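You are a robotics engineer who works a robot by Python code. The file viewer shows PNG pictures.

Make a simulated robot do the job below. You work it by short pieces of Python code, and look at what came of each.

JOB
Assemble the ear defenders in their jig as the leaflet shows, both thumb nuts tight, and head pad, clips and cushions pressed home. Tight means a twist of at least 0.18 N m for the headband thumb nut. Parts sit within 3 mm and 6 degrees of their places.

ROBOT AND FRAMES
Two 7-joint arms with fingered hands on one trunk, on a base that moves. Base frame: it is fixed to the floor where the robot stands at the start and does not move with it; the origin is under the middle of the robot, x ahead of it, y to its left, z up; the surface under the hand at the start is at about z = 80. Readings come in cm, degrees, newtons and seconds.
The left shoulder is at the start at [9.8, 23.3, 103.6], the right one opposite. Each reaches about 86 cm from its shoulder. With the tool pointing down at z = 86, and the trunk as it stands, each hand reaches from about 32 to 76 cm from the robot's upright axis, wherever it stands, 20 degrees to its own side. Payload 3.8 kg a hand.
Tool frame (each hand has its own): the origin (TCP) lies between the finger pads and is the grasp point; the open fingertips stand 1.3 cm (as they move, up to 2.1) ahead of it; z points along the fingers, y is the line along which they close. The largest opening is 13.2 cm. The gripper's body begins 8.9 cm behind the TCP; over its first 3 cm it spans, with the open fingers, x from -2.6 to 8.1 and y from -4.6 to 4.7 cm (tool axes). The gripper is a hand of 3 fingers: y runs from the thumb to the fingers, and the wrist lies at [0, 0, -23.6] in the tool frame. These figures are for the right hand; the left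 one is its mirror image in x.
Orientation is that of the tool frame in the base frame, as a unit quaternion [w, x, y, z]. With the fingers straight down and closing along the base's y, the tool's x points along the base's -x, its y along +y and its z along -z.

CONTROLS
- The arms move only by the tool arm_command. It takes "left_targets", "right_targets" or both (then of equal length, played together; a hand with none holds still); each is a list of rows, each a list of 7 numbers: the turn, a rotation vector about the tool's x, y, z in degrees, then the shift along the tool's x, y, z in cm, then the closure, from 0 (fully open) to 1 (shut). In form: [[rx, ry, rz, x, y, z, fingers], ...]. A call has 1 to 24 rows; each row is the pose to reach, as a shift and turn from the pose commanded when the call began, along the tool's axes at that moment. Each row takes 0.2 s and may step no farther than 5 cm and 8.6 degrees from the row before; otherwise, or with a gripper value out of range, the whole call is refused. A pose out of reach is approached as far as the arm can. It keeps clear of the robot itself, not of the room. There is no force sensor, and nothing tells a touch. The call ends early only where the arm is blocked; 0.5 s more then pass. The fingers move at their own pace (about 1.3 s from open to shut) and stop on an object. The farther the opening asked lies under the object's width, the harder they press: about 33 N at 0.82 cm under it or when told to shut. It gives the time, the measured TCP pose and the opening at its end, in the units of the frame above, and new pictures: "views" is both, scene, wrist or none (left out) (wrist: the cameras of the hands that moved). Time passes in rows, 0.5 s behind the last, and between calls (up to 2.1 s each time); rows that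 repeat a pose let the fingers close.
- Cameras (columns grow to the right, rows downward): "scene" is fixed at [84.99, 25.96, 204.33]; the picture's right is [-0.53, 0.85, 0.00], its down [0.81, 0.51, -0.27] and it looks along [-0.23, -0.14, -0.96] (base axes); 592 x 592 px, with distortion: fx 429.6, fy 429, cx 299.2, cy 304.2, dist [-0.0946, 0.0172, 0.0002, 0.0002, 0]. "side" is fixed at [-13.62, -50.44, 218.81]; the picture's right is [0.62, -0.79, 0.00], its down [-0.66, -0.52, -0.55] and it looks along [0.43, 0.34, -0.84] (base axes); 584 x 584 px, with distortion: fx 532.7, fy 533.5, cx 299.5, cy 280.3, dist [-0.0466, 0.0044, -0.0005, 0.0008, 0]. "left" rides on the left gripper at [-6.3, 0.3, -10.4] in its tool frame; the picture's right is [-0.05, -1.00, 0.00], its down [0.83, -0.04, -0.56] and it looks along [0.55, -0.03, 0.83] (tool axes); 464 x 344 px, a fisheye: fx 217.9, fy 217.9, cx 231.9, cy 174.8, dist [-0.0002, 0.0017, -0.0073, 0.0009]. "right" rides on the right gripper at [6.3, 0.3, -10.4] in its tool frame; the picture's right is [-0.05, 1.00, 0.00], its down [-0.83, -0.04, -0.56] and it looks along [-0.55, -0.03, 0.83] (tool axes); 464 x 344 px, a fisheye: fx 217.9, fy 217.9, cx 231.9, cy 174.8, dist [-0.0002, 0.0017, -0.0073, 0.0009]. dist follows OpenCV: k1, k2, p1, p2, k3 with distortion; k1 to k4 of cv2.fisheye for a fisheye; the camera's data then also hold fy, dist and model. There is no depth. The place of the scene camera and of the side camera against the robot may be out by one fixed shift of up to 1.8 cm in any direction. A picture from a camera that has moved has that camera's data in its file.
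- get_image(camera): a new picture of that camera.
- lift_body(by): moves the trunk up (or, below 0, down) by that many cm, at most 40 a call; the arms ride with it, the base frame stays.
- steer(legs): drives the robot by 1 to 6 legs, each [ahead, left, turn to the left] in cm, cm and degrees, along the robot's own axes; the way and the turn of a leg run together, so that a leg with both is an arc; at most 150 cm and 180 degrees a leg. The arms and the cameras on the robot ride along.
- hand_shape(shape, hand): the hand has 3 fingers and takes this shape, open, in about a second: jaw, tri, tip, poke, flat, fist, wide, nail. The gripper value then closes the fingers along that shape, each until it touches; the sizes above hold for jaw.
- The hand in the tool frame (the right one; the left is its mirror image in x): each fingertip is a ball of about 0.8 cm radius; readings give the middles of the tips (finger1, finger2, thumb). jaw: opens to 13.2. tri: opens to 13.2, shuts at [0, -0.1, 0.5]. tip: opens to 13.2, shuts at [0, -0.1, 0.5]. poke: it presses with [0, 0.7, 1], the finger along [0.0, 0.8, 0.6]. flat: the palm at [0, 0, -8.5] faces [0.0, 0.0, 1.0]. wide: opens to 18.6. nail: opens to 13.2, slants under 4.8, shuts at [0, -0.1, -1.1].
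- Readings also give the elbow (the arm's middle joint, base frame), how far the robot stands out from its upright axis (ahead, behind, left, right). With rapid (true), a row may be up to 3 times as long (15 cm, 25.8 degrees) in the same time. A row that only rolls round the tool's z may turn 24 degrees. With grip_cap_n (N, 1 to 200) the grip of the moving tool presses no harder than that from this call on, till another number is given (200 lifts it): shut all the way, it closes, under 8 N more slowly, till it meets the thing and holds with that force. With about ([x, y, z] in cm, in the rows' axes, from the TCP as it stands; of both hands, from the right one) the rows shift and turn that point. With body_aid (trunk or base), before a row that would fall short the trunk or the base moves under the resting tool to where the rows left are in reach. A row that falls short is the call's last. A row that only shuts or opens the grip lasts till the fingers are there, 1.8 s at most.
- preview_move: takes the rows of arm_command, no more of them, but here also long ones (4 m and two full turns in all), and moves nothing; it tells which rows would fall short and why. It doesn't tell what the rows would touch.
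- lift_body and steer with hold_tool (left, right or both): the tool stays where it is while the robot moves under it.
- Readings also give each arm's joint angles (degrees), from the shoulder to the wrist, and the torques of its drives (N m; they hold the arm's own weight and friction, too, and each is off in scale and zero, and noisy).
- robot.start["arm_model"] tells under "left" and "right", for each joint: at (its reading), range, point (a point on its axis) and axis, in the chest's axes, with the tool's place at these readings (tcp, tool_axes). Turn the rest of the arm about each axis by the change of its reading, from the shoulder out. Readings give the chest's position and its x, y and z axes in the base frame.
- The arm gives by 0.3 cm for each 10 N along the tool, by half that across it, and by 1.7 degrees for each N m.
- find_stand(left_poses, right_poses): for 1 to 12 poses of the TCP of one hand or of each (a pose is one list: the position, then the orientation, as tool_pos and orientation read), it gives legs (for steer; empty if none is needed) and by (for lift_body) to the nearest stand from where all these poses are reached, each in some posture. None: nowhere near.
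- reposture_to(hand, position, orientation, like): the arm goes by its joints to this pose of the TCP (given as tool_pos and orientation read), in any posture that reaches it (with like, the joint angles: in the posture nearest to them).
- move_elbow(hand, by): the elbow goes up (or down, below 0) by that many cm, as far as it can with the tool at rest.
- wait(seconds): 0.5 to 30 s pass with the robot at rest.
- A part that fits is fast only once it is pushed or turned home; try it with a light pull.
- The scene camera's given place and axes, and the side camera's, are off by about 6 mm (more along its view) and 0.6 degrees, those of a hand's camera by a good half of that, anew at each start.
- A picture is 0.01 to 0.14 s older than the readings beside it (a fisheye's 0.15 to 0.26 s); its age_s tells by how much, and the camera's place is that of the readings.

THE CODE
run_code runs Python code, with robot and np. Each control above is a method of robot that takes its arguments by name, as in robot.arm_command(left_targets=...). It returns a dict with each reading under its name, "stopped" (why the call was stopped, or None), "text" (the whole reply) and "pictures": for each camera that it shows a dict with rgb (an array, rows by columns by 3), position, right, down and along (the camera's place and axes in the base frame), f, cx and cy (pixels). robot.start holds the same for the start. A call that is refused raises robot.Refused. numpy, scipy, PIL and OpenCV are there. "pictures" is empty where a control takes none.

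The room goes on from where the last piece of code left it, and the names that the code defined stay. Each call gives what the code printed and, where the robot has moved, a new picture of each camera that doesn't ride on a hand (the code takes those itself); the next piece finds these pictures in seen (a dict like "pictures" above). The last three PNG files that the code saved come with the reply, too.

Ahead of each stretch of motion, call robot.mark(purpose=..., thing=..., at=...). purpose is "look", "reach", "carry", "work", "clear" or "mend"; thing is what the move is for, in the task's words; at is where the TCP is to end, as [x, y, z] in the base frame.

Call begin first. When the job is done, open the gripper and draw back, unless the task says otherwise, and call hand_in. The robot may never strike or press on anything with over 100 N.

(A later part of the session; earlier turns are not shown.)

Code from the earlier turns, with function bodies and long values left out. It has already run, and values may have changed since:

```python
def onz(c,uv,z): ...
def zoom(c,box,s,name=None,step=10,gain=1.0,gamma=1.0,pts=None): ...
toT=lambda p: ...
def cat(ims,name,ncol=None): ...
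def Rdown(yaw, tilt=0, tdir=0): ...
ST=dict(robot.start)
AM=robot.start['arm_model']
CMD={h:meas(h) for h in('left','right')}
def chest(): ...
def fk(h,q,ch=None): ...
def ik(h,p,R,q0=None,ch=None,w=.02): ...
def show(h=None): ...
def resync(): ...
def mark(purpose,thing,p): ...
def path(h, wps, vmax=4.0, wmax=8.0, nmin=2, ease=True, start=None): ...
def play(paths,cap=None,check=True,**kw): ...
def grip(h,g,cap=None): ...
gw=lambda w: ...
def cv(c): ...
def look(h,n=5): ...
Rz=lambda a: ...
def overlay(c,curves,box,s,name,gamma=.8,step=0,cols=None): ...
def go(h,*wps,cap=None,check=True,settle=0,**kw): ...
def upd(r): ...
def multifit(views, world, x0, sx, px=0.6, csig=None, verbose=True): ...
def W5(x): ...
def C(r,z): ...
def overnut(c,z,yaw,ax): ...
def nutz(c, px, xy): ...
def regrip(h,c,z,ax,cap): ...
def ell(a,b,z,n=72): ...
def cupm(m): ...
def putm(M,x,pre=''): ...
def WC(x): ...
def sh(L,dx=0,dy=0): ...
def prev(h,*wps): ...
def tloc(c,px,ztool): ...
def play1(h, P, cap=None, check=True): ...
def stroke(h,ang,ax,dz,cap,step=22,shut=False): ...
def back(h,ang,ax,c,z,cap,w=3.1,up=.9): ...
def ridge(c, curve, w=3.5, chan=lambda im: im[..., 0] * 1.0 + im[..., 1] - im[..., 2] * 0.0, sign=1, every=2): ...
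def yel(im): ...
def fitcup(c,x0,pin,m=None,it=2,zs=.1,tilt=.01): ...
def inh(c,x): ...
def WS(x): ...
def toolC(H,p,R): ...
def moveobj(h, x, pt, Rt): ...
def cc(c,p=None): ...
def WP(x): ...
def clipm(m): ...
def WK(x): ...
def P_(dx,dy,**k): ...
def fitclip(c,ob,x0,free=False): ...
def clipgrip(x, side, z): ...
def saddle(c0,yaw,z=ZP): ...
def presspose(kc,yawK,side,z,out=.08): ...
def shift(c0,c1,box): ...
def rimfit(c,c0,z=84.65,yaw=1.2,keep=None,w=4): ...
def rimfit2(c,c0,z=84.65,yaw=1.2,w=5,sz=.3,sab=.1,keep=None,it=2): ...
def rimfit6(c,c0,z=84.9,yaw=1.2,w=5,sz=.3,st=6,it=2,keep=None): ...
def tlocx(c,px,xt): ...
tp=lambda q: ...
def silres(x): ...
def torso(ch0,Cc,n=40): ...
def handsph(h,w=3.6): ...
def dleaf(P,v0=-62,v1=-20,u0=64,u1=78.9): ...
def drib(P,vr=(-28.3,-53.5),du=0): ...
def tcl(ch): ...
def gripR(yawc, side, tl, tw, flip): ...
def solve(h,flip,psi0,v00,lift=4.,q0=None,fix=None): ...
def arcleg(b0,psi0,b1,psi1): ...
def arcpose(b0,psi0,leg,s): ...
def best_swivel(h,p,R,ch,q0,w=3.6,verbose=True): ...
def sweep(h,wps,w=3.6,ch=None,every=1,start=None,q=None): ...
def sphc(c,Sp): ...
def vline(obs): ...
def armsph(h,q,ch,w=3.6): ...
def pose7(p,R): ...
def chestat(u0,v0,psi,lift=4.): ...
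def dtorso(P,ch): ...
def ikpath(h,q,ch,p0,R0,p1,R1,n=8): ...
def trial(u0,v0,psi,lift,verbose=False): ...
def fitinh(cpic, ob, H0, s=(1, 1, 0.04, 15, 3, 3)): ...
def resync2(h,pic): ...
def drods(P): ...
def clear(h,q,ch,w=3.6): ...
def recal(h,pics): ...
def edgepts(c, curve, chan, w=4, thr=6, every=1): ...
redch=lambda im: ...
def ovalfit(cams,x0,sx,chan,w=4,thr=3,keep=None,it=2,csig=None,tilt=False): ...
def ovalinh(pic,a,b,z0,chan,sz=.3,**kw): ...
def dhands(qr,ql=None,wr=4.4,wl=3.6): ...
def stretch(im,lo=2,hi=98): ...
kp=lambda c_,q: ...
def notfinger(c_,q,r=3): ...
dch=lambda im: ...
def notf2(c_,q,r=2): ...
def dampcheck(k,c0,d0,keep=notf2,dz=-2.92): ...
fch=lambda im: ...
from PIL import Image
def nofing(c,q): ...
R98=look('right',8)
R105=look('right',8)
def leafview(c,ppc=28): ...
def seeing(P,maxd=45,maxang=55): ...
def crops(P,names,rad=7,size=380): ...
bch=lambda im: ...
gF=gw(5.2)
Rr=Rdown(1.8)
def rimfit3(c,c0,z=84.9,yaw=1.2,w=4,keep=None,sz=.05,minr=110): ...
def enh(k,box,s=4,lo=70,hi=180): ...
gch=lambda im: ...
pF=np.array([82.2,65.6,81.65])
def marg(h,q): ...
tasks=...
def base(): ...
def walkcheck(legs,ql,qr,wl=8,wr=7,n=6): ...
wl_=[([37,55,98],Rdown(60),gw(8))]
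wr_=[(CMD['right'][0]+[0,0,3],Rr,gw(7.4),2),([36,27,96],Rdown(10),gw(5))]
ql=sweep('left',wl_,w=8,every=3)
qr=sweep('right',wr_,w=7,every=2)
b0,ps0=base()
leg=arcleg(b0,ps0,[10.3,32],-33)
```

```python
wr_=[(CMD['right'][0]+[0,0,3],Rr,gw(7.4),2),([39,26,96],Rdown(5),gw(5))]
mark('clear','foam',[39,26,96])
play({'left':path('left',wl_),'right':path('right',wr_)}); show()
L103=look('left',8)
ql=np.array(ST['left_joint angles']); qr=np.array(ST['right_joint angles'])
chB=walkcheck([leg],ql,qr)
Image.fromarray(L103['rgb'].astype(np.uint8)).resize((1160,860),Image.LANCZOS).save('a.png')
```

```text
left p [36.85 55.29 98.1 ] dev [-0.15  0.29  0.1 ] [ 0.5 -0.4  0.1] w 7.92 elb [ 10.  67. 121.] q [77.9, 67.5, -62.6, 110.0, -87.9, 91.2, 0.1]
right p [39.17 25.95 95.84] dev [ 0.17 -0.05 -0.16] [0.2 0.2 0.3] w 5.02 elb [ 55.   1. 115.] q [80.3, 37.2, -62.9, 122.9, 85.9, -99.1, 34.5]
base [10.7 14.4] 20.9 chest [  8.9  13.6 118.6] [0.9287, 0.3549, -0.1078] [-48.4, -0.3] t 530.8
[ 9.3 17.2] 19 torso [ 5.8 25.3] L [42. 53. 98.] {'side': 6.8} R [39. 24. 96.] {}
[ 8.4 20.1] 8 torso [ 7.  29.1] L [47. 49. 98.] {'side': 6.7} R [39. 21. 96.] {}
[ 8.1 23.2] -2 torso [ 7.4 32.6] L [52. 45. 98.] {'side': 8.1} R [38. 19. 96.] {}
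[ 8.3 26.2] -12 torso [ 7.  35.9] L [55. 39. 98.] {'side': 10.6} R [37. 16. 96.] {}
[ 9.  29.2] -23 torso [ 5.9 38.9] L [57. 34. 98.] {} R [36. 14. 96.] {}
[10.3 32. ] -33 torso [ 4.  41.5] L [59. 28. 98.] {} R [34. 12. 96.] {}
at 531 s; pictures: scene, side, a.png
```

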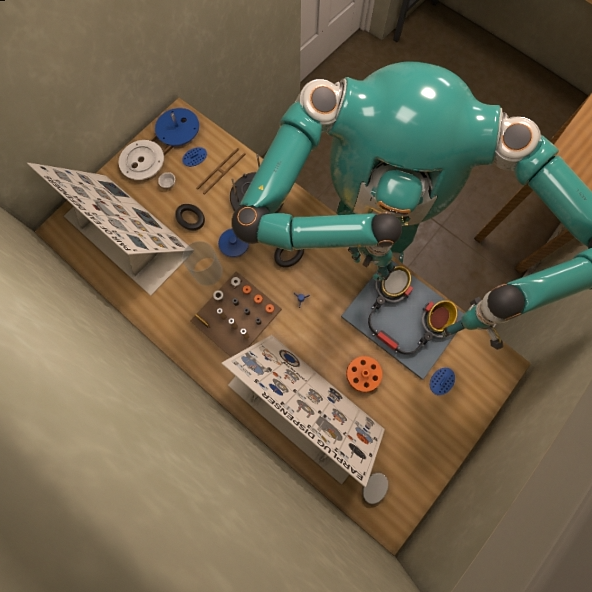

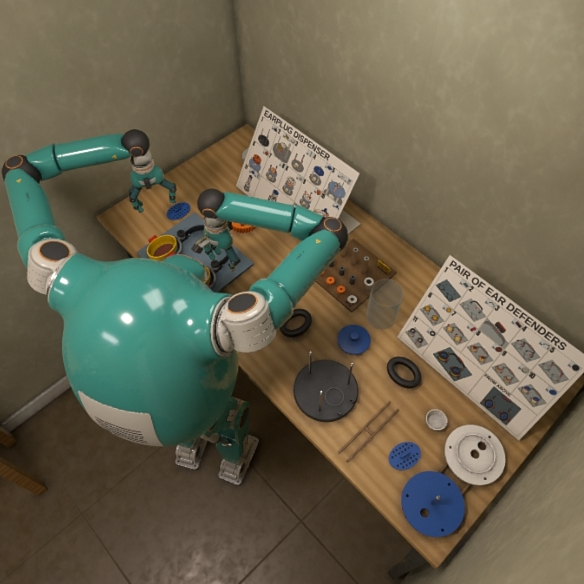

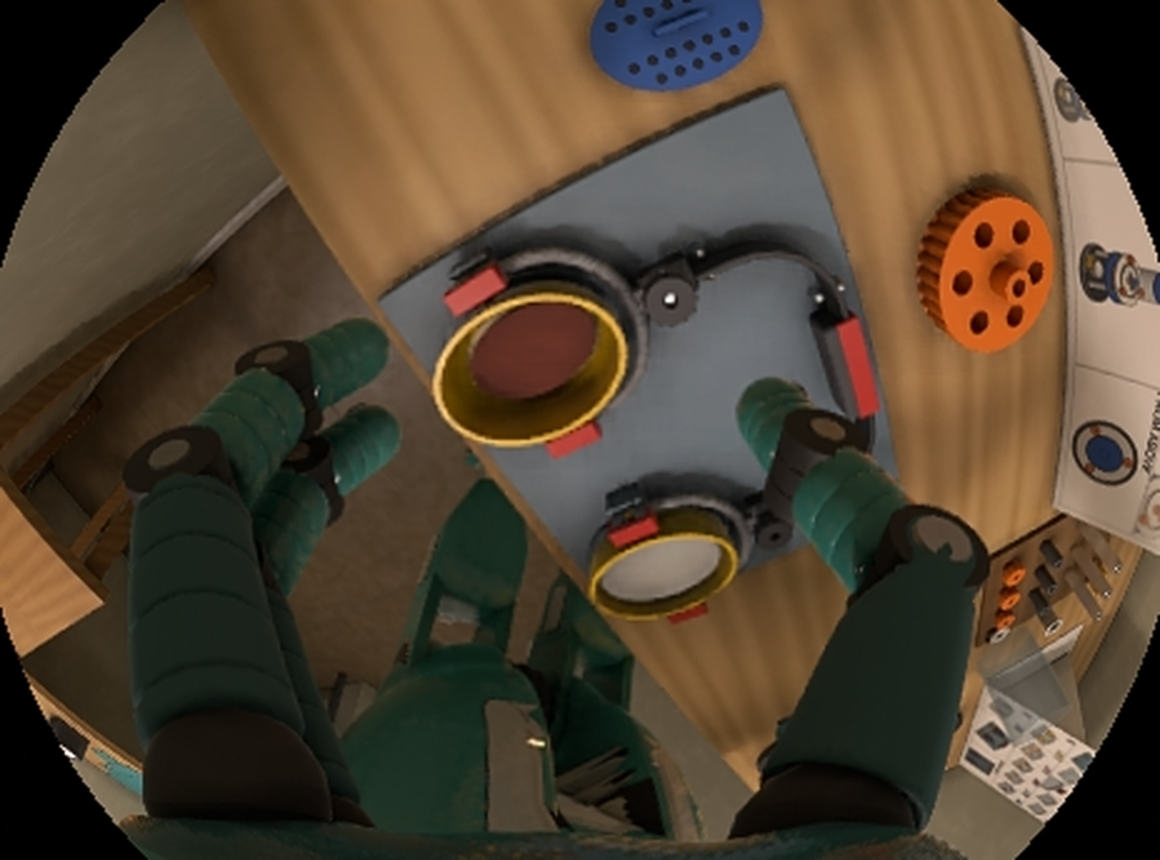

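```python
c=cv(L103)
x_,cu,pts=rimfit3(c,[32.6,50.85],sz=.2); print(x_.round(2),len(pts))
nory=lambda c_,q:not((lambda a:((a[...,0]>150)&(a[...,1]>115)).any())(c_['rgb'][int(q[1])-2:int(q[1])+4,int(q[0])-2:int(q[0])+4].astype(float)))
xr,cur=ovalfit([c],np.r_[x_[:2],x_[2]-2.92,x_[3],3.68,2.43],[1,1,.01,10,.001,.001],redch,w=4,thr=5,keep=nory); print((xr[:4]-x_[:4]).round(2))
x2,cu2,pts=rimfit3(c,[32.85,34.2],sz=.2); print(x2.round(2),len(pts))
xf,cuf=ovalfit([c],np.r_[x2[:2],x2[2]-1.35,1,4.25,3.03],[1,1,.01,10,.001,.001],bch,w=3,thr=8,keep=nory,it=2); print((xf[:4]-x2).round(2))
cat([overlay(c,[cu,cur],np.array([165,100,265,190]),7,None,gamma=.6),overlay(c,[cu2,cuf],np.array([225,190,305,262]),8.75,None,gamma=.6)],'a.png')
```

```text
[32.54 51.01 84.84  1.2 ] 73
oval [32.5  50.89 81.92  6.55  3.68  2.43] [39]
[-0.03 -0.13 -2.92  5.35]
[32.84 34.34 84.89  1.02] 64
oval [32.75 34.1  83.54  2.7   4.25  3.03] [34]
[-0.09 -0.23 -1.35  1.68]
at 531 s; pictures: a.png
```

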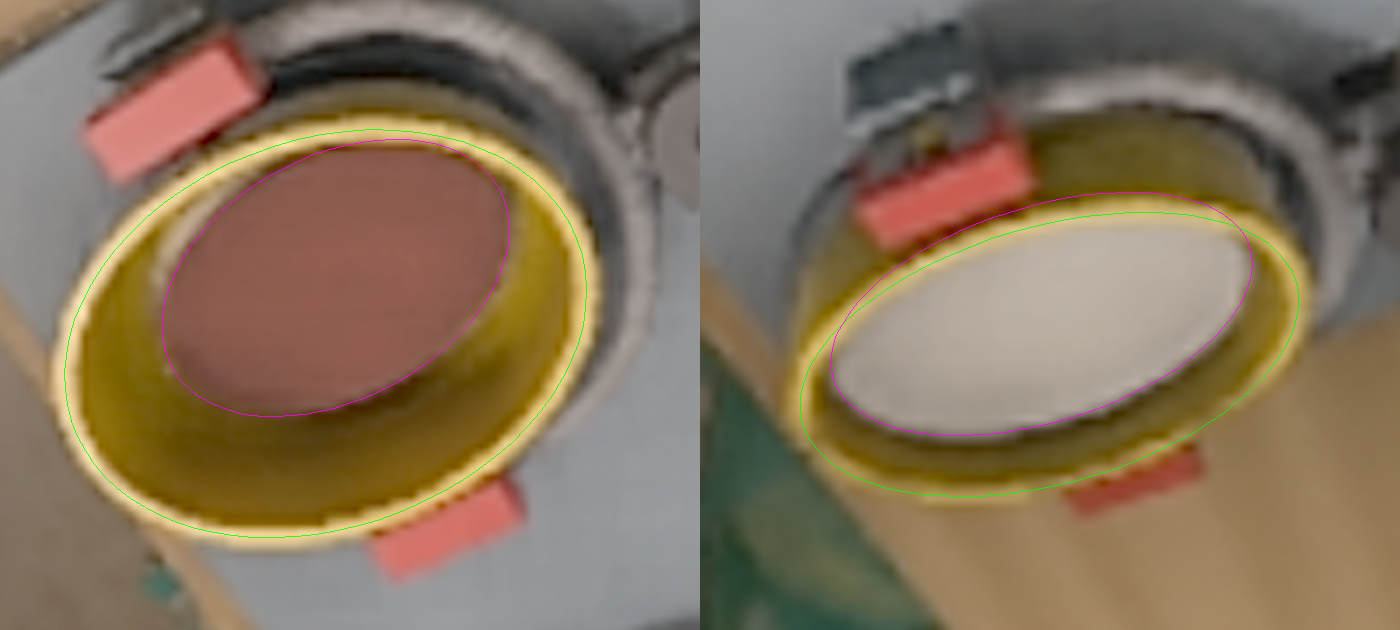

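```python
def joint(pics,c0,d0,ab,chan,dz,thr=5,keep=None,sab=.05,sz=.3):
    cams=[cv(k) for k in pics]; V=[]
    for c_ in cams:
        x_,cu,pts=rimfit3(c_,c0,sz=.2)
        xr,cur=ovalfit([c_],np.r_[x_[:2]+d0[:2],x_[2]+dz,x_[3]+d0[2],ab],[1,1,.01,10,.001,.001],chan,w=4,thr=thr,keep=keep)
        ep=[q for q in edgepts(c_,cur,chan,3,thr) if keep is None or keep(c_,q)]
        V.append((c_,[('rim',q) for q in pts]+[('o',q) for q in ep]))
    def wf(x):
        return dict(rim=ell(x[4],x[5],0)@Rz(x[3]).T+x[:3], o=ell(x[10],x[11],0)@Rz(x[3]+x[9]).T+x[:3]+x[6:9])
    x0=np.r_[c0,84.9,1.2,4.82,3.62,d0[:2],dz,d0[2],ab]
    x=multifit(V,wf,x0,[1,1,.1,1,.03,.03,1,1,sz,20,sab,sab],csig=[[.3,.3,.3,.5,.5,.5]]*len(cams),verbose=False)[0]
    print('cup',x[:6].round(2),'rel',x[6:].round(2)); return x
for pics in ([R98],[L103],[R98,L103]):
    joint(pics,[32.55,50.9],np.array([0,-.05,4.]),[3.68,2.43],redch,-2.92,keep=nory)
joint([R105],[32.85,34.2],np.array([0,-.05,0.]),[3.68,2.43],redch,-2.92,keep=notf2)
```

```text
oval [32.46 50.72 81.88  5.29  3.68  2.43] [69]
cup [32.42 50.77 84.89  1.47  4.81  3.63] rel [ 0.04 -0.03 -2.98  3.68  3.66  2.44]
oval [32.49 50.85 81.91  6.91  3.68  2.43] [41]
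cup [32.51 51.02 84.9   1.25  4.82  3.61] rel [ 0.04  0.   -2.79 10.05  3.65  2.63]
oval [32.46 50.72 81.88  5.29  3.68  2.43] [69]
oval [32.49 50.85 81.91  6.91  3.68  2.43] [41]
cup [32.45 50.88 84.88  1.39  4.82  3.63] rel [ 0.02 -0.09 -2.68  4.06  3.6   2.43]
oval [32.94 34.1  82.02  0.79  3.68  2.43] [66]
cup [32.85 34.18 84.9   1.12  4.82  3.62] rel [ 0.1  -0.07 -2.98  0.08  3.67  2.43]
at 531 s; pictures: none, as the robot has not moved
```

```python
mark('reach','foam',pF)
b0,ps0=base(); leg=arcleg(b0,ps0,[10.3,32],-33)
r=upd(robot.steer(legs=[leg])); print(r['stopped']); resync(); show(); print(base(),tcl(chest()))
L104=look('left',6); R112=look('right',4); resync2('left',L104); resync2('right',R112)
Rg=Rdown(10.5)
wps=[([64,52,98],Rdown(5),gw(8)),([75,66.5,94],Rg,gw(8)),([82,66.2,86],Rg,gw(8),2.5)]
sweep('left',wps+[(pF,Rg,gw(8))],w=8,every=2); print(prev('left',*wps,(pF,Rg,gw(8))))
```

```text
None
left p [58.44 28.45 98.07] dev [0. 0. 0.] [0. 0. 0.] w 7.92 elb [ 56.  59. 121.] q [77.9, 67.5, -62.7, 110.1, -87.9, 91.2, 0.2]
right p [33.98 12.77 96.  ] dev [0. 0. 0.] [0. 0. 0.] w 5.02 elb [ 20. -13. 115.] q [80.3, 37.2, -62.9, 122.9, 85.9, -99.0, 34.5]
base [10.2 31.8] -40.5 chest [  8.5  33.3 118.5] [0.754, -0.648, -0.1077] [-48.4, -0.3] t 534.0
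(array([10.19380739, 31.84419399,  0.        ]), -32.36) (np.float64(4.248619140253709), np.float64(41.681953065004265), np.float64(81.17276134758744))
[58.5 30.7 98. ] [ 76.  71. -62. 113. -87.  90.  -1.] 0.0 el [ 56.  61. 121.] {'leaf1': 45.6, 'leaf2': 15.0, 'rods': 32.9, 'wall': 26.1, 'side': 16.9, 'torso': 29.3}
[59.7 38.5 98. ] [ 71.  85. -61. 118. -84.  86.  -7.] 0.0 el [ 52.  68. 123.] {'leaf1': 52.7, 'leaf2': 14.2, 'rods': 40.1, 'wall': 25.0, 'side': 9.9, 'torso': 30.6}
[61.7 45.7 98. ] [ 66.  97. -61. 117. -81.  81. -18.] 0.0 el [ 49.  72. 126.] {'leaf1': 59.3, 'leaf2': 12.4, 'rods': 46.9, 'wall': 22.9, 'side': 5.2, 'torso': 33.3}
[64.2 52.5 98. ] [ 62. 105. -63. 112. -78.  77. -29.] 0.0 el [ 45.  75. 128.] {'leaf1': 65.5, 'leaf2': 10.2, 'rods': 53.4, 'wall': 20.5, 'side': 2.4, 'torso': 37.1}
[68.3 60.1 97. ] [ 59. 108. -67. 100. -74.  74. -44.] 0.0 el [ 44.  76. 128.] {'leaf1': 72.5, 'leaf2': 6.6, 'rods': 60.8, 'wall': 16.3, 'side': 0.8, 'torso': 39.6}
[73.4 65.9 94.9] [ 56. 103. -69.  81. -72.  73. -57.] 0.0 el [ 46.  75. 126.] {'leaf1': 78.1, 'leaf2': 2.4, 'rods': 63.2, 'wall': 11.4, 'side': 1.2, 'torso': 39.6}
[77.4 66.5 92.5] [ 57.  95. -69.  67. -73.  75. -62.] 0.0 el [ 49.  73. 123.] {'leaf1': 78.8, 'leaf2': 0.5, 'rods': 63.2, 'wall': 7.4, 'side': 3.3, 'torso': 39.0}
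[80.9 66.4 89. ] [ 59.  84. -70.  51. -75.  76. -69.] 0.0 el [ 52.  69. 119.] {'leaf1': 79.1, 'leaf2': 2.9, 'rods': 63.1, 'wall': 3.8, 'side': 6.6, 'torso': 37.8}
[82.2 65.9 83.5] [ 57.  75. -70.  38. -74.  73. -74.] 0.0 el [ 53.  66. 115.] {'leaf1': 79.2, 'leaf2': 3.6, 'rods': 63.2, 'wall': 2.6, 'side': 8.3, 'torso': 36.1}
every row is in reach
at 534 s; pictures: scene, side
```

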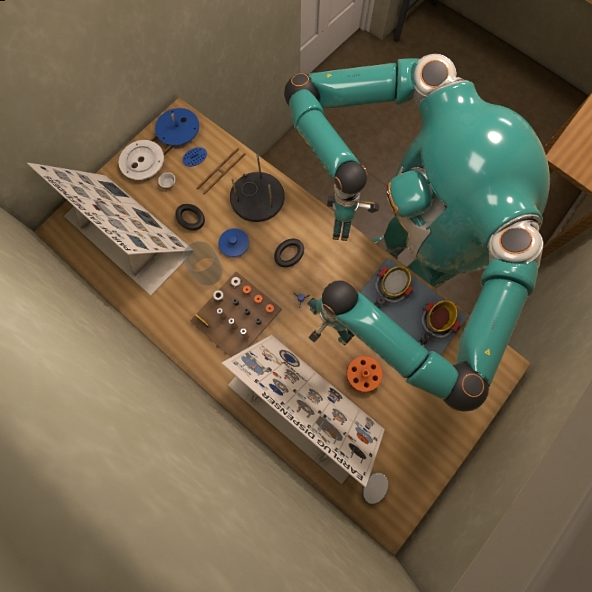

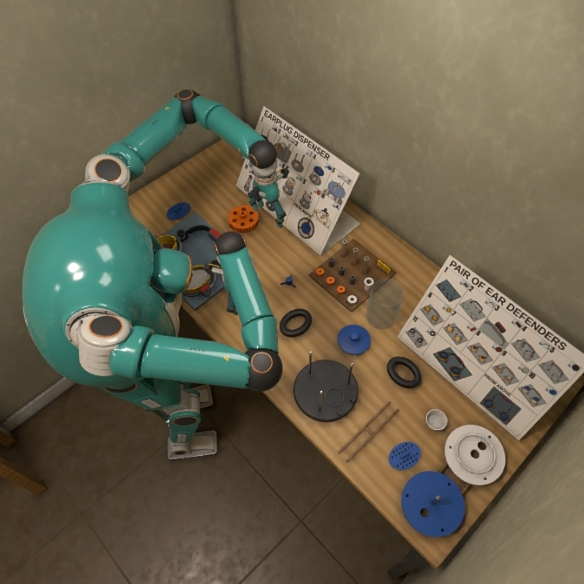

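```python
def minclear(h,wps,w=8,start=None,q=None,ch=None):
    ch=ch or chest(); q=np.array(ST[h+'_joint angles']) if q is None else q; best={}; em=0
    for i,(p,R,g) in enumerate(path(h,wps,start=start,vmax=2.5)):
        q,e,pts=ik(h,p,R,q,ch); em=max(em,e)
        for k,v in clear(h,q,ch,13.2*(1-g) if w is None else w).items():
            if v<best.get(k,(99,))[0]: best[k]=(round(float(v),1),p.round(0).tolist())
    print({k:v for k,v in best.items() if v[0]<10},'ikerr',round(em,2),'q',q.round(0)); return q
for wps in ([([72,45,102],Rdown(5)),([74,62,101],Rg),([77,69.5,97],Rg),([81,69,90],Rg),([82.2,66.2,85],Rg),(pF,Rg)],
            [([73,45,108],Rdown(5)),([78,62,109],Rg),([79,69.5,103],Rg),([81,69,90],Rg),([82.2,66.2,85],Rg),(pF,Rg)],
            [([70,45,100],Rdown(40)),([73,58,99],Rdown(70)),([77,66,94],Rdown(70)),([81.5,66.5,88],Rdown(35)),([82.2,66,85],Rg),(pF,Rg)],
            [([71,45,101],Rdown(25)),([74,60,100],Rdown(45)),([78,68,95],Rdown(40)),([81.5,67.5,89],Rdown(20)),([82.2,66,85],Rg),(pF,Rg)],
            ):
    minclear('left',wps)
```

```text
{'leaf2': (3.2, [75.0, 66.0, 100.0]), 'wall': (2.6, [82.0, 66.0, 82.0]), 'side': (1.6, [75.0, 66.0, 100.0])} ikerr 0.0 q [ 55.  72. -68.  35. -76.  72. -75.]
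{'leaf2': (3.4, [82.0, 66.0, 85.0]), 'wall': (2.6, [82.0, 66.0, 82.0]), 'side': (3.8, [79.0, 69.0, 104.0])} ikerr 0.0 q [ 55.  72. -66.  35. -77.  72. -75.]
{'leaf2': (-0.5, [74.0, 60.0, 99.0]), 'wall': (2.6, [82.0, 66.0, 82.0]), 'side': (2.4, [75.0, 62.0, 97.0])} ikerr 0.0 q [ 55.  72. -67.  35. -77.  72. -75.]
{'leaf2': (0.3, [75.0, 62.0, 100.0]), 'wall': (2.6, [82.0, 66.0, 82.0]), 'side': (2.3, [75.0, 64.0, 99.0])} ikerr 0.0 q [ 55.  72. -67.  35. -77.  72. -75.]
at 534 s; pictures: none, as the robot has not moved
```

```python
for wps in ([([74,45,108],Rdown(5)),([79.5,61,110.5],Rg),([81,69,104],Rg),([82,69,92],Rg),([82.2,66.2,85],Rg),(pF,Rg)],
            [([73,45,107],Rdown(5)),([78.5,62,109],Rg),([80.5,69.3,103],Rg),([81.8,69,92],Rg),([82.2,66.2,85],Rg),(pF,Rg)],):
    minclear('left',wps); print(prev('left',*wps))
```

```text
{'leaf2': (2.9, [80.0, 64.0, 110.0]), 'wall': (2.6, [82.0, 66.0, 82.0]), 'side': (5.2, [81.0, 69.0, 104.0])} ikerr 0.0 q [ 54.  72. -64.  35. -79.  73. -75.]
every row is in reach
{'leaf2': (3.1, [79.0, 66.0, 108.0]), 'wall': (2.6, [82.0, 66.0, 82.0]), 'side': (4.9, [81.0, 69.0, 102.0])} ikerr 0.0 q [ 54.  72. -64.  35. -79.  73. -75.]
every row is in reach
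at 534 s; pictures: scene, side
```

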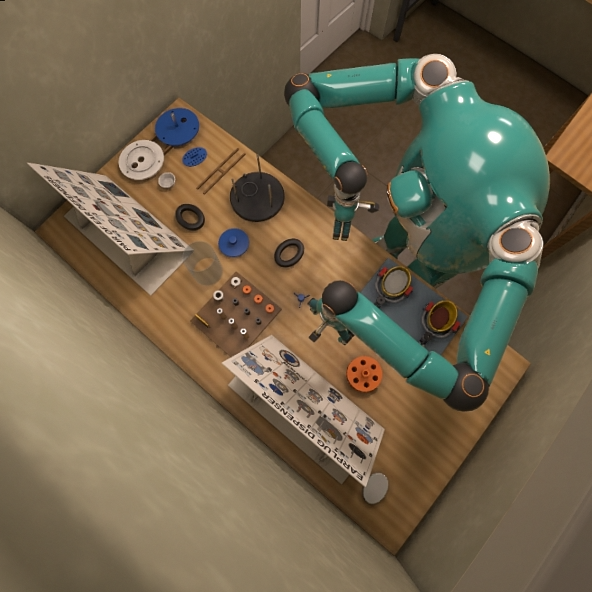

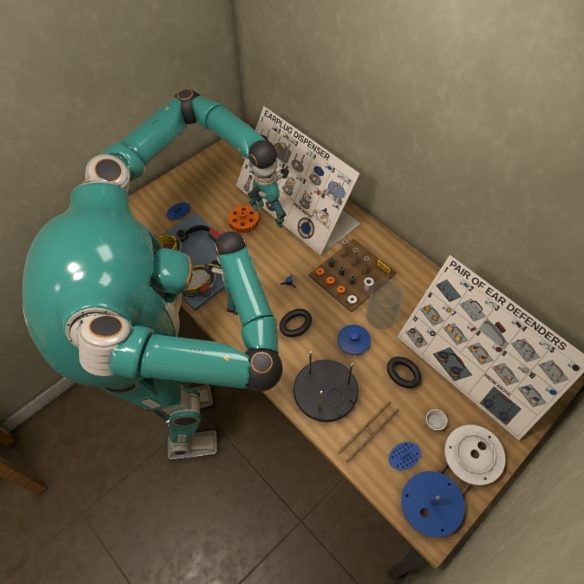

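```python
go('left',([71,42,106],Rdown(7),gw(8)),([77,57,110],Rg,gw(8)))
L105=look('left',4); print(clear('left',np.array(ST['left_joint angles']),chest(),8))
wps=[([79.5,65,109.5],Rg),([80.5,69.3,103],Rg),([81.8,69,92],Rg),([82.2,66.4,86],Rg,None,2.5)]
minclear('left',wps+[(pF,Rg)])
Image.fromarray(L105['rgb'].astype(np.uint8)).resize((928,688),Image.LANCZOS).save('a.png')
```

```text
left p [ 76.99  57.08 110.74] dev [-0.01  0.08  0.74] [ 0.6 -0.3 -0.2] w 7.92 elb [ 50.  70. 127.] q [77.2, 91.8, -55.7, 69.6, -82.7, 103.8, -48.4]
{'leaf1': np.float64(69.97188376457858), 'leaf2': np.float64(5.973959195665219), 'rods': np.float64(62.38827216343955), 'wall': np.float64(7.981096286915578), 'side': np.float64(6.453583567105804), 'torso': np.float64(39.545405446719464)}
{'leaf2': (3.2, [81.0, 69.0, 99.0]), 'wall': (2.6, [82.0, 66.0, 82.0]), 'side': (4.9, [80.0, 69.0, 104.0])} ikerr 0.0 q [ 53.  72. -62.  35. -81.  73. -74.]
at 537 s; pictures: scene, side, a.png
```

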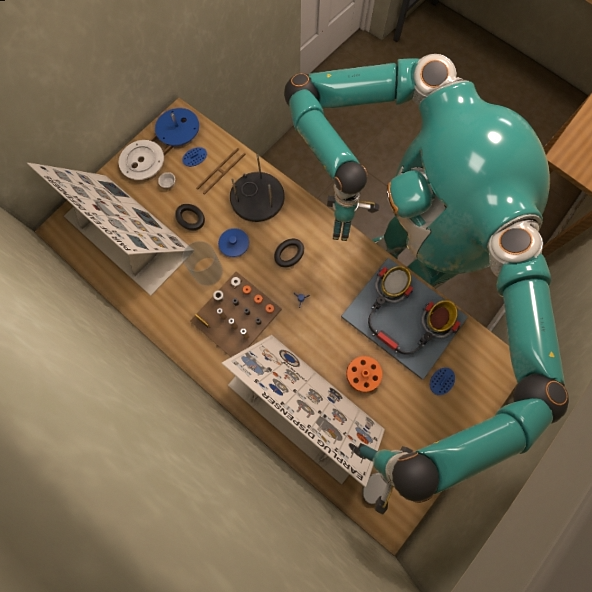

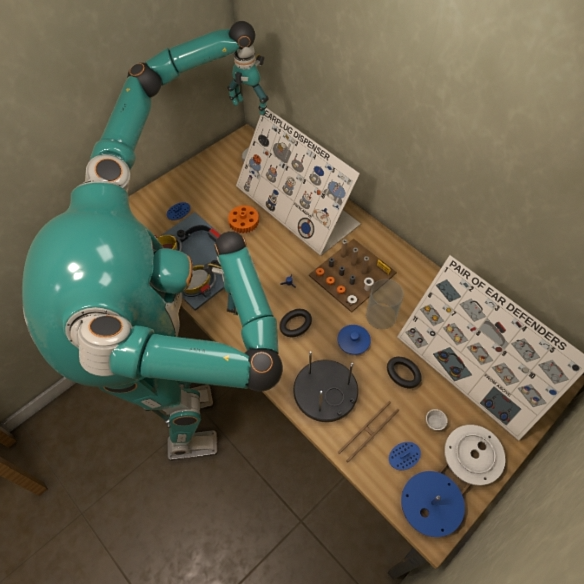

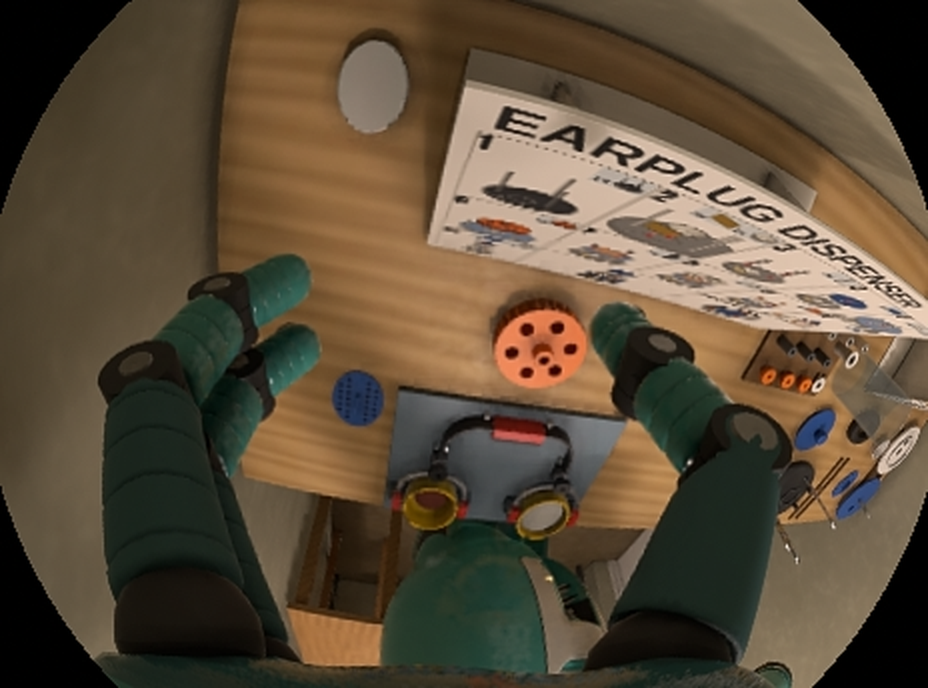

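```python
c=cv(L105); print(onz(c,np.array([233.5,41]),106.4), onz(c,np.array([214,122]),80.3), onz(c,np.array([109,100]),80.07))
xf2,cu2=ovalfit([c],np.r_[82.2,65.6,81.6,10,4.3,3.1],[2,2,.001,40,.001,.001],bch,w=4,thr=6,it=3)
cor=onz(c,np.array([233.5,41]),106.4)
if abs(cor[1]-58.3)<.8:
    go('left',*wps,settle=1); L106=look('left',6); c=cv(L106)
    print(clear('left',np.array(ST['left_joint angles']),chest(),8))
    xf2,cu2=ovalfit([c],np.r_[xf2[:2],81.6,xf2[3],4.3,3.1],[2,2,.1,40,.05,.05],bch,w=6,thr=8,it=3,keep=nofing)
    print(L106['tool'][0],L106['cmd'][0],L106['read'][0])
    overlay(c,[cu2],np.array([0,0,464,344]),2.6,'a.png',gamma=.8)
```

```text
[ 83.33959229  57.82119402 106.4       ] [68.02418786 57.50311129 80.3       ] [68.93700192 80.30249474 80.07      ]
oval [82.17 65.45 81.6   8.61  4.3   3.1 ] [73]
left p [82.22 66.39 86.62] dev [ 0.02 -0.01  0.62] [ 0.6 -0.3 -0.2] w 7.92 elb [ 53.  67. 117.] q [55.2, 78.5, -63.2, 42.4, -78.4, 75.9, -72.3]
{'leaf1': np.float64(79.60932402223037), 'leaf2': np.float64(3.381341189693518), 'rods': np.float64(63.205470905668264), 'wall': np.float64(2.7052446634594163), 'side': np.float64(7.653987791457593), 'torso': np.float64(36.67692386816666)}
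oval [82.25 65.53 81.46  5.56  4.22  3.03] [72]
[82.25804555 66.41266415 86.46822492] [82.2 66.4 86. ] [82.21798012 66.39031741 86.62      ]
at 540 s; pictures: scene, side, a.png
```

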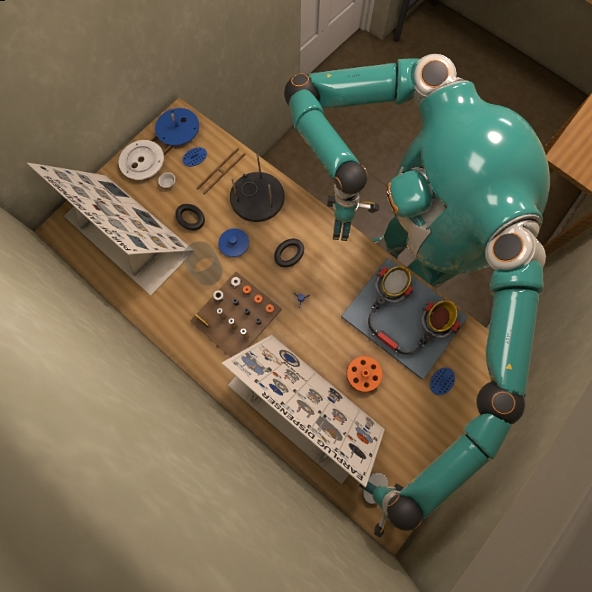

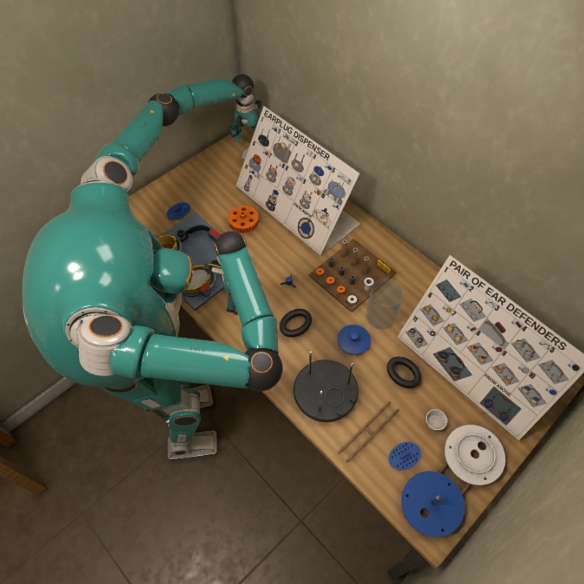

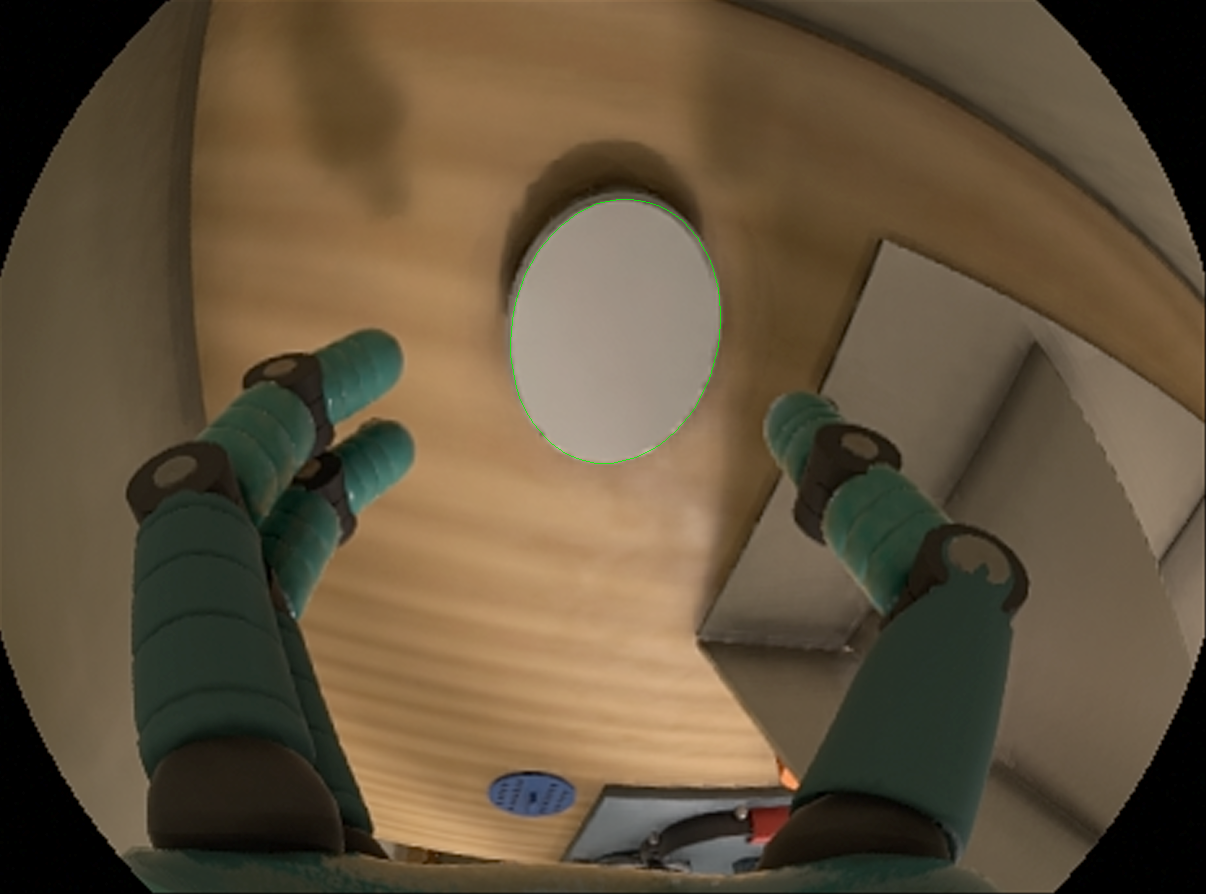

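```python
recal('left',[L105,L106])
Rg=Rdown(5.8)
go('left',([82.25,65.55,83.2],Rg,gw(8),2),([82.25,65.55,81.72],Rg,gw(8),1),settle=1)
L107=look('left',6); H,dy=ovalinh(L107,4.22,3.03,.15,bch,keep=nofing,thr=8); print(clear('left',np.array(ST['left_joint angles']),chest(),8))
print(L107['tool'][0],L107['cmd'][0],L107['read'][0])
zoom(L107,np.array([60,20,404,344]),3,'a.png',step=0,gamma=.8)
```

```text
recal [ 0.06 -0.08  0.63 -0.39 -0.4   0.23]
left p [82.23 65.63 81.73] dev [-0.02  0.08  0.01] [ 0.2 -0.   0.3] w 7.92 elb [ 53.  65. 113.] q [53.5, 71.9, -63.6, 35.6, -79.0, 72.7, -79.6]
oval [82.22 65.22 81.29  7.38  4.22  3.03] [70]
in hand [ 0.08 -0.1   0.32] 1.86
{'leaf1': np.float64(78.91073806128833), 'leaf2': np.float64(3.606121087791994), 'rods': np.float64(63.226290048588595), 'wall': np.float64(2.4799200403124986), 'side': np.float64(8.635434714996261), 'torso': np.float64(35.28541589930396)}
[82.28712338 65.32931795 81.60966567] [82.25 65.55 81.72] [82.22518188 65.63371439 81.73      ]
at 541 s; pictures: scene, side, a.png
```

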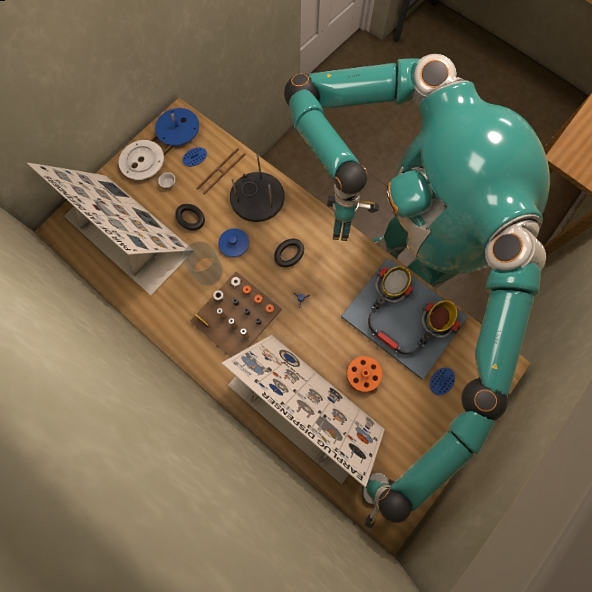

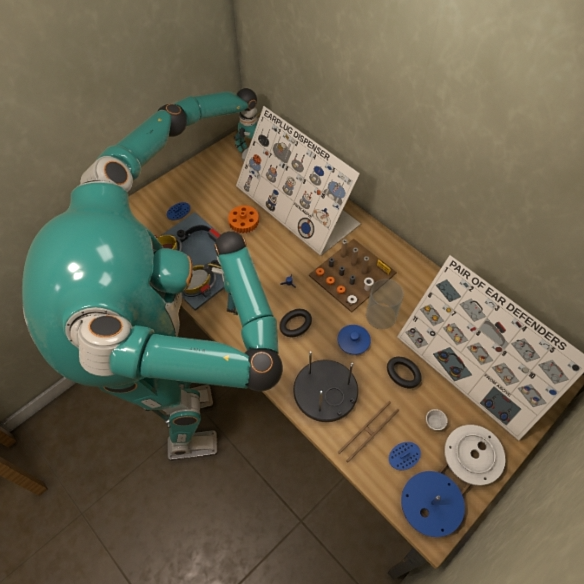

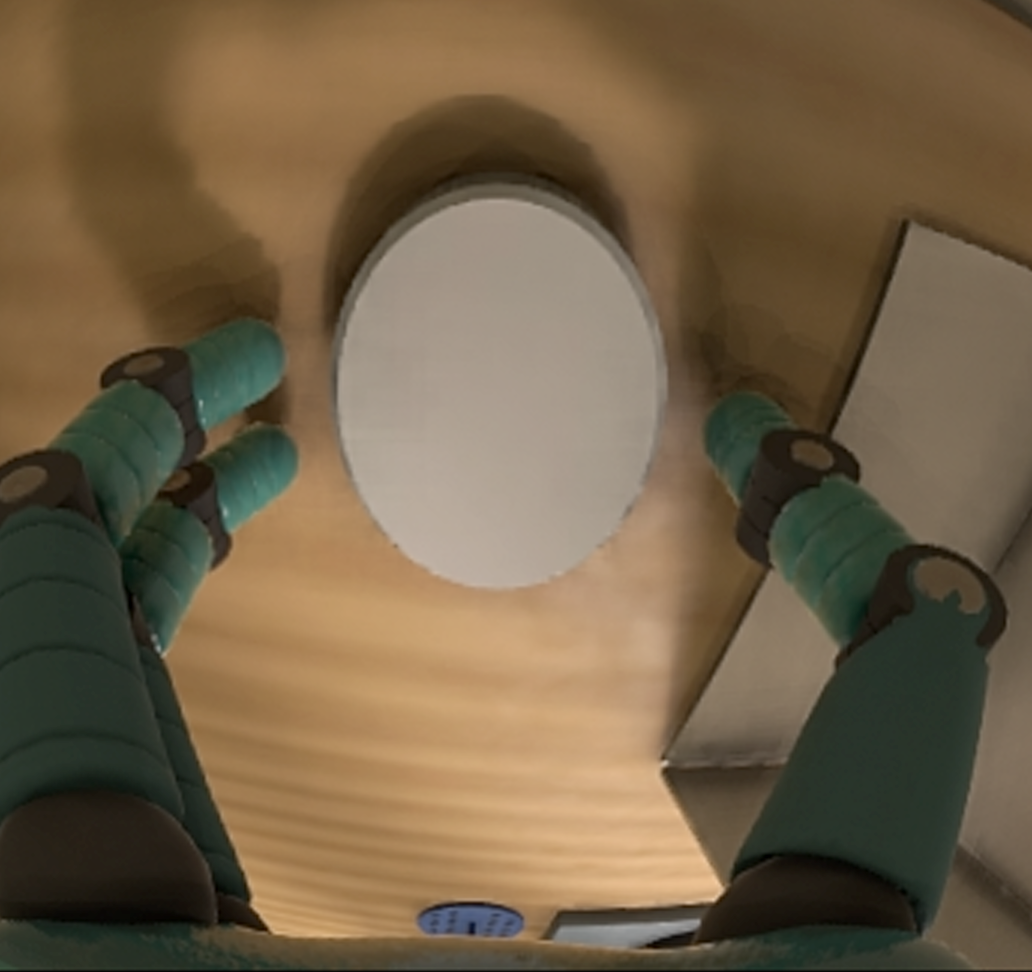

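```python
grip('left',gF,7)
L108=look('left',6); H,dy=ovalinh(L108,4.15,2.96,.15,bch,keep=nofing,thr=8)
zoom(L108,np.array([60,20,404,344]),2.5,'a.png',step=0,gamma=.8)
p=CMD['left'][0]
wps=[(p+[0,.2,2],Rg,gF,1.2),([81.8,69,92],Rg,gF,3),([80.5,69.3,103],Rg),([79.5,65,110.5],Rg),([76,56,110.5],Rdown(0)),([68,42,105],Rdown(-25)),([56,30,95],Rdown(-55))]
ql=minclear('left',wps,w=6); print(prev('left',*wps))
qr=np.array(ST['right_joint angles']); print(dhands(qr,ql,5,6))
b0,ps0=base(); leg=arcleg(b0,ps0,[11.2,14.5],24); print(leg)
chC=walkcheck([leg],ql,qr,6,5)
for h,p_,yaw,q0 in tasks:
    q,e,pts=ik(h,np.array(p_,float),Rdown(yaw),np.array(q0,float),chC); m=marg(h,q); cl=clear(h,q,chC,6); print(h,p_,round(e,2),q.round(0),m.min().round(0),{k:round(float(v),1) for k,v in cl.items() if v<10})
```

```text
left p [82.24 65.63 81.75] dev [-0.01  0.08  0.03] [ 0.2 -0.   0.3] w 5.65 elb [ 53.  65. 113.] q [53.5, 72.0, -63.6, 35.7, -79.0, 72.6, -79.5]
  tips [[-1.19, 3.69, 0.46], [1.13, 3.6, 0.48], [-0.01, -3.7, 0.38]]
oval [82.41 65.29 81.9   4.7   4.15  2.96] [57]
in hand [-0.1  -0.05 -0.27] -0.84
{'leaf2': (3.4, [82.0, 66.0, 83.0]), 'wall': (2.4, [82.0, 66.0, 82.0]), 'side': (5.3, [80.0, 69.0, 104.0])} ikerr 0.0 q [ 73.  69. -63. 116. -91.  89. -49.]
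every row is in reach
13.478069746631977
[2.3560804387132093, -17.96184441473536, 56.36]
[ 9.2 29. ] -23 torso [ 5.9 39. ] L [55. 35. 95.] {} R [36. 14. 96.] {}
[ 8.6 26.1] -14 torso [ 6.9 36.1] L [53. 39. 95.] {'side': 10.1} R [37. 16. 96.] {}
[ 8.5 23.1] -4 torso [ 7.2 32.8] L [50. 43. 95.] {'side': 8.1} R [38. 18. 96.] {}
[ 8.9 20.1] 5 torso [ 6.8 29.3] L [46. 47. 95.] {'side': 7.1} R [39. 19. 96.] {}
[ 9.8 17.2] 15 torso [ 5.8 25.7] L [42. 49. 95.] {'side': 7.0} R [40. 22. 96.] {}
[11.2 14.5] 24 torso [ 4.1 22. ] L [38. 52. 95.] {'side': 8.3} R [40. 24. 96.] {}
left [32.6, 50.85, 85] 0.0 [  61.   71.  -69.  124. -104.   78.  -45.] 20.0 {'side': 7.7}
left [46.7, 62.7, 81.5] 0.0 [ 69.  55. -73.  76. -96.  75. -80.] 40.0 {}
right [32.8, 34.2, 85] 0.0 [ 78.  13. -77. 103.  71. -91.  37.] 24.0 {'torso': 7.2}
right [32.6, 50.85, 86] 0.0 [ 95. -14. -78.  50.  83. -82.  15.] 9.0 {}
right [39.6, -43.65, 81.5] 0.0 [  74.  130. -138.  102.  118.  -29.  -91.] 9.0 {'leaf1': 8.3}
right [45, 3.5, 82] 0.0 [ 62.  75. -82. 137.  65. -72.  14.] 7.0 {'rods': 9.8}
right [56.5, -29, 82] 0.0 [ 55. 110. -95. 103. 103. -42.  23.] 37.0 {'leaf1': 2.7, 'rods': 8.0}
at 542 s; pictures: scene, side, a.png
```

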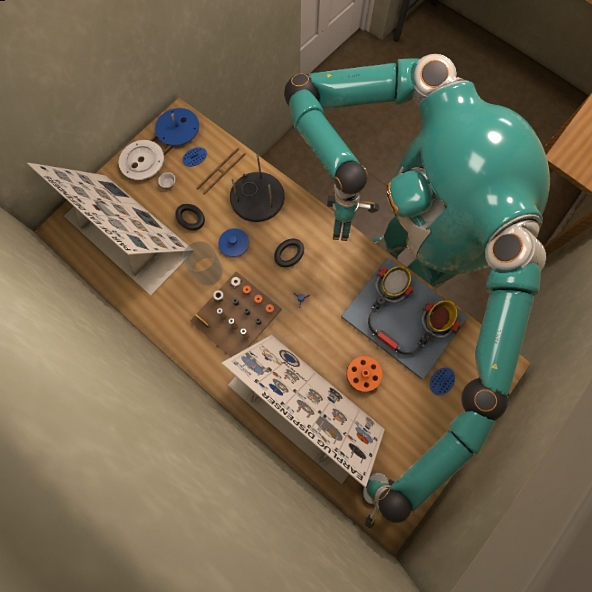

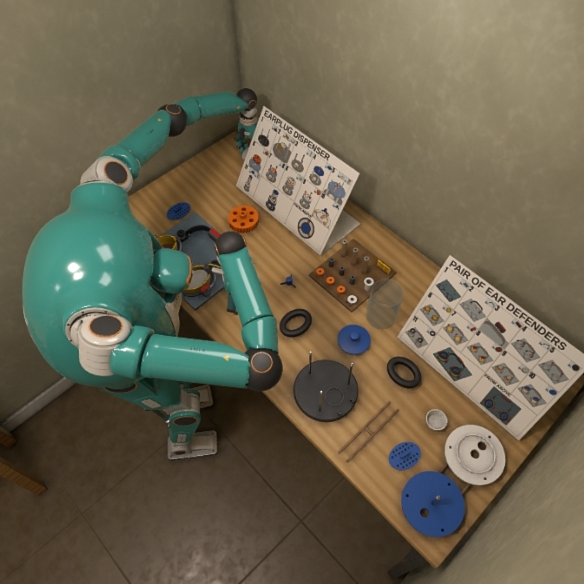

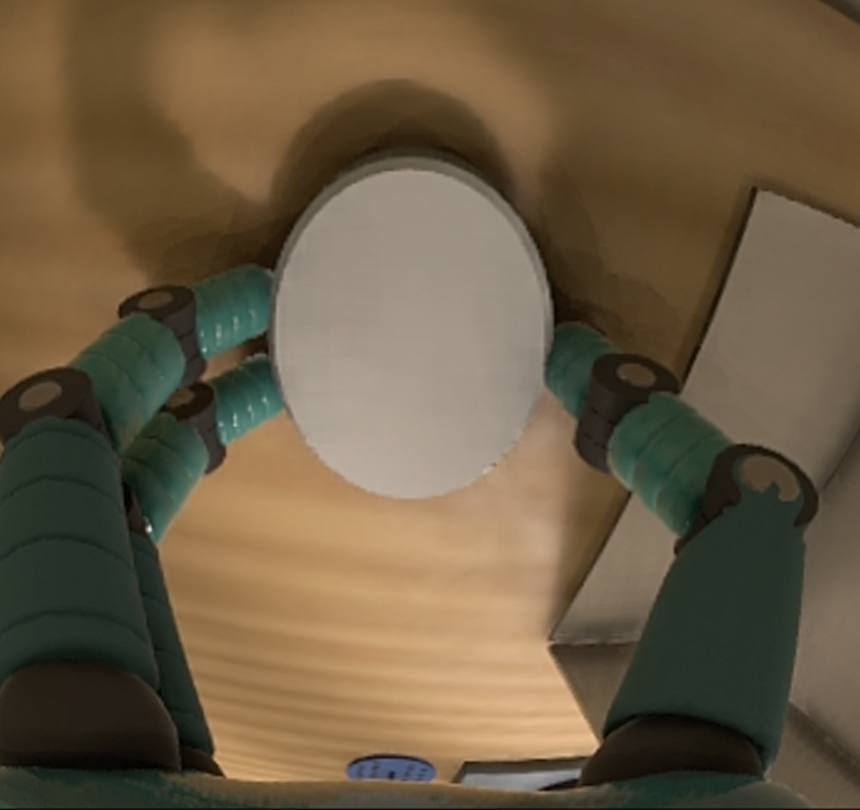

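```python
mark('carry','foam',[32.55,50.9,86.4])
go('left',*wps)
ql=np.array(ST['left_joint angles']); chC=walkcheck([leg],ql,qr,6,5)
L109=look('left',4); H,dy=ovalinh(L109,4.2,3.0,.1,bch,keep=nofing,thr=8)
zoom(L109,np.array([60,20,404,344]),2.5,'a.png',step=0,gamma=.8)
```

```text
left p [55.89 30.18 94.95] dev [-0.11  0.18 -0.05] [-0.2 -0.  -0.1] w 5.63 elb [ 56.  60. 120.] q [73.1, 69.2, -62.8, 117.2, -91.0, 88.8, -48.8]
[ 9.2 29. ] -23 torso [ 5.9 39. ] L [54. 35. 95.] {} R [36. 14. 96.] {}
[ 8.6 26.1] -14 torso [ 6.9 36.1] L [52. 39. 95.] {'side': 9.9} R [37. 16. 96.] {}
[ 8.5 23.1] -4 torso [ 7.2 32.8] L [49. 43. 95.] {'side': 7.9} R [38. 18. 96.] {}
[ 8.9 20.1] 5 torso [ 6.8 29.3] L [46. 47. 95.] {'side': 6.9} R [39. 19. 96.] {}
[ 9.8 17.2] 15 torso [ 5.8 25.7] L [42. 49. 95.] {'side': 6.9} R [40. 22. 96.] {}
[11.2 14.5] 24 torso [ 4.1 22. ] L [38. 52. 95.] {'side': 8.2} R [40. 24. 96.] {}
oval [ 55.86  29.9   95.11 -56.02   4.2    3.  ] [48]
in hand [-0.1  -0.09 -0.2 ] -1.14
at 548 s; pictures: scene, side, a.png
```

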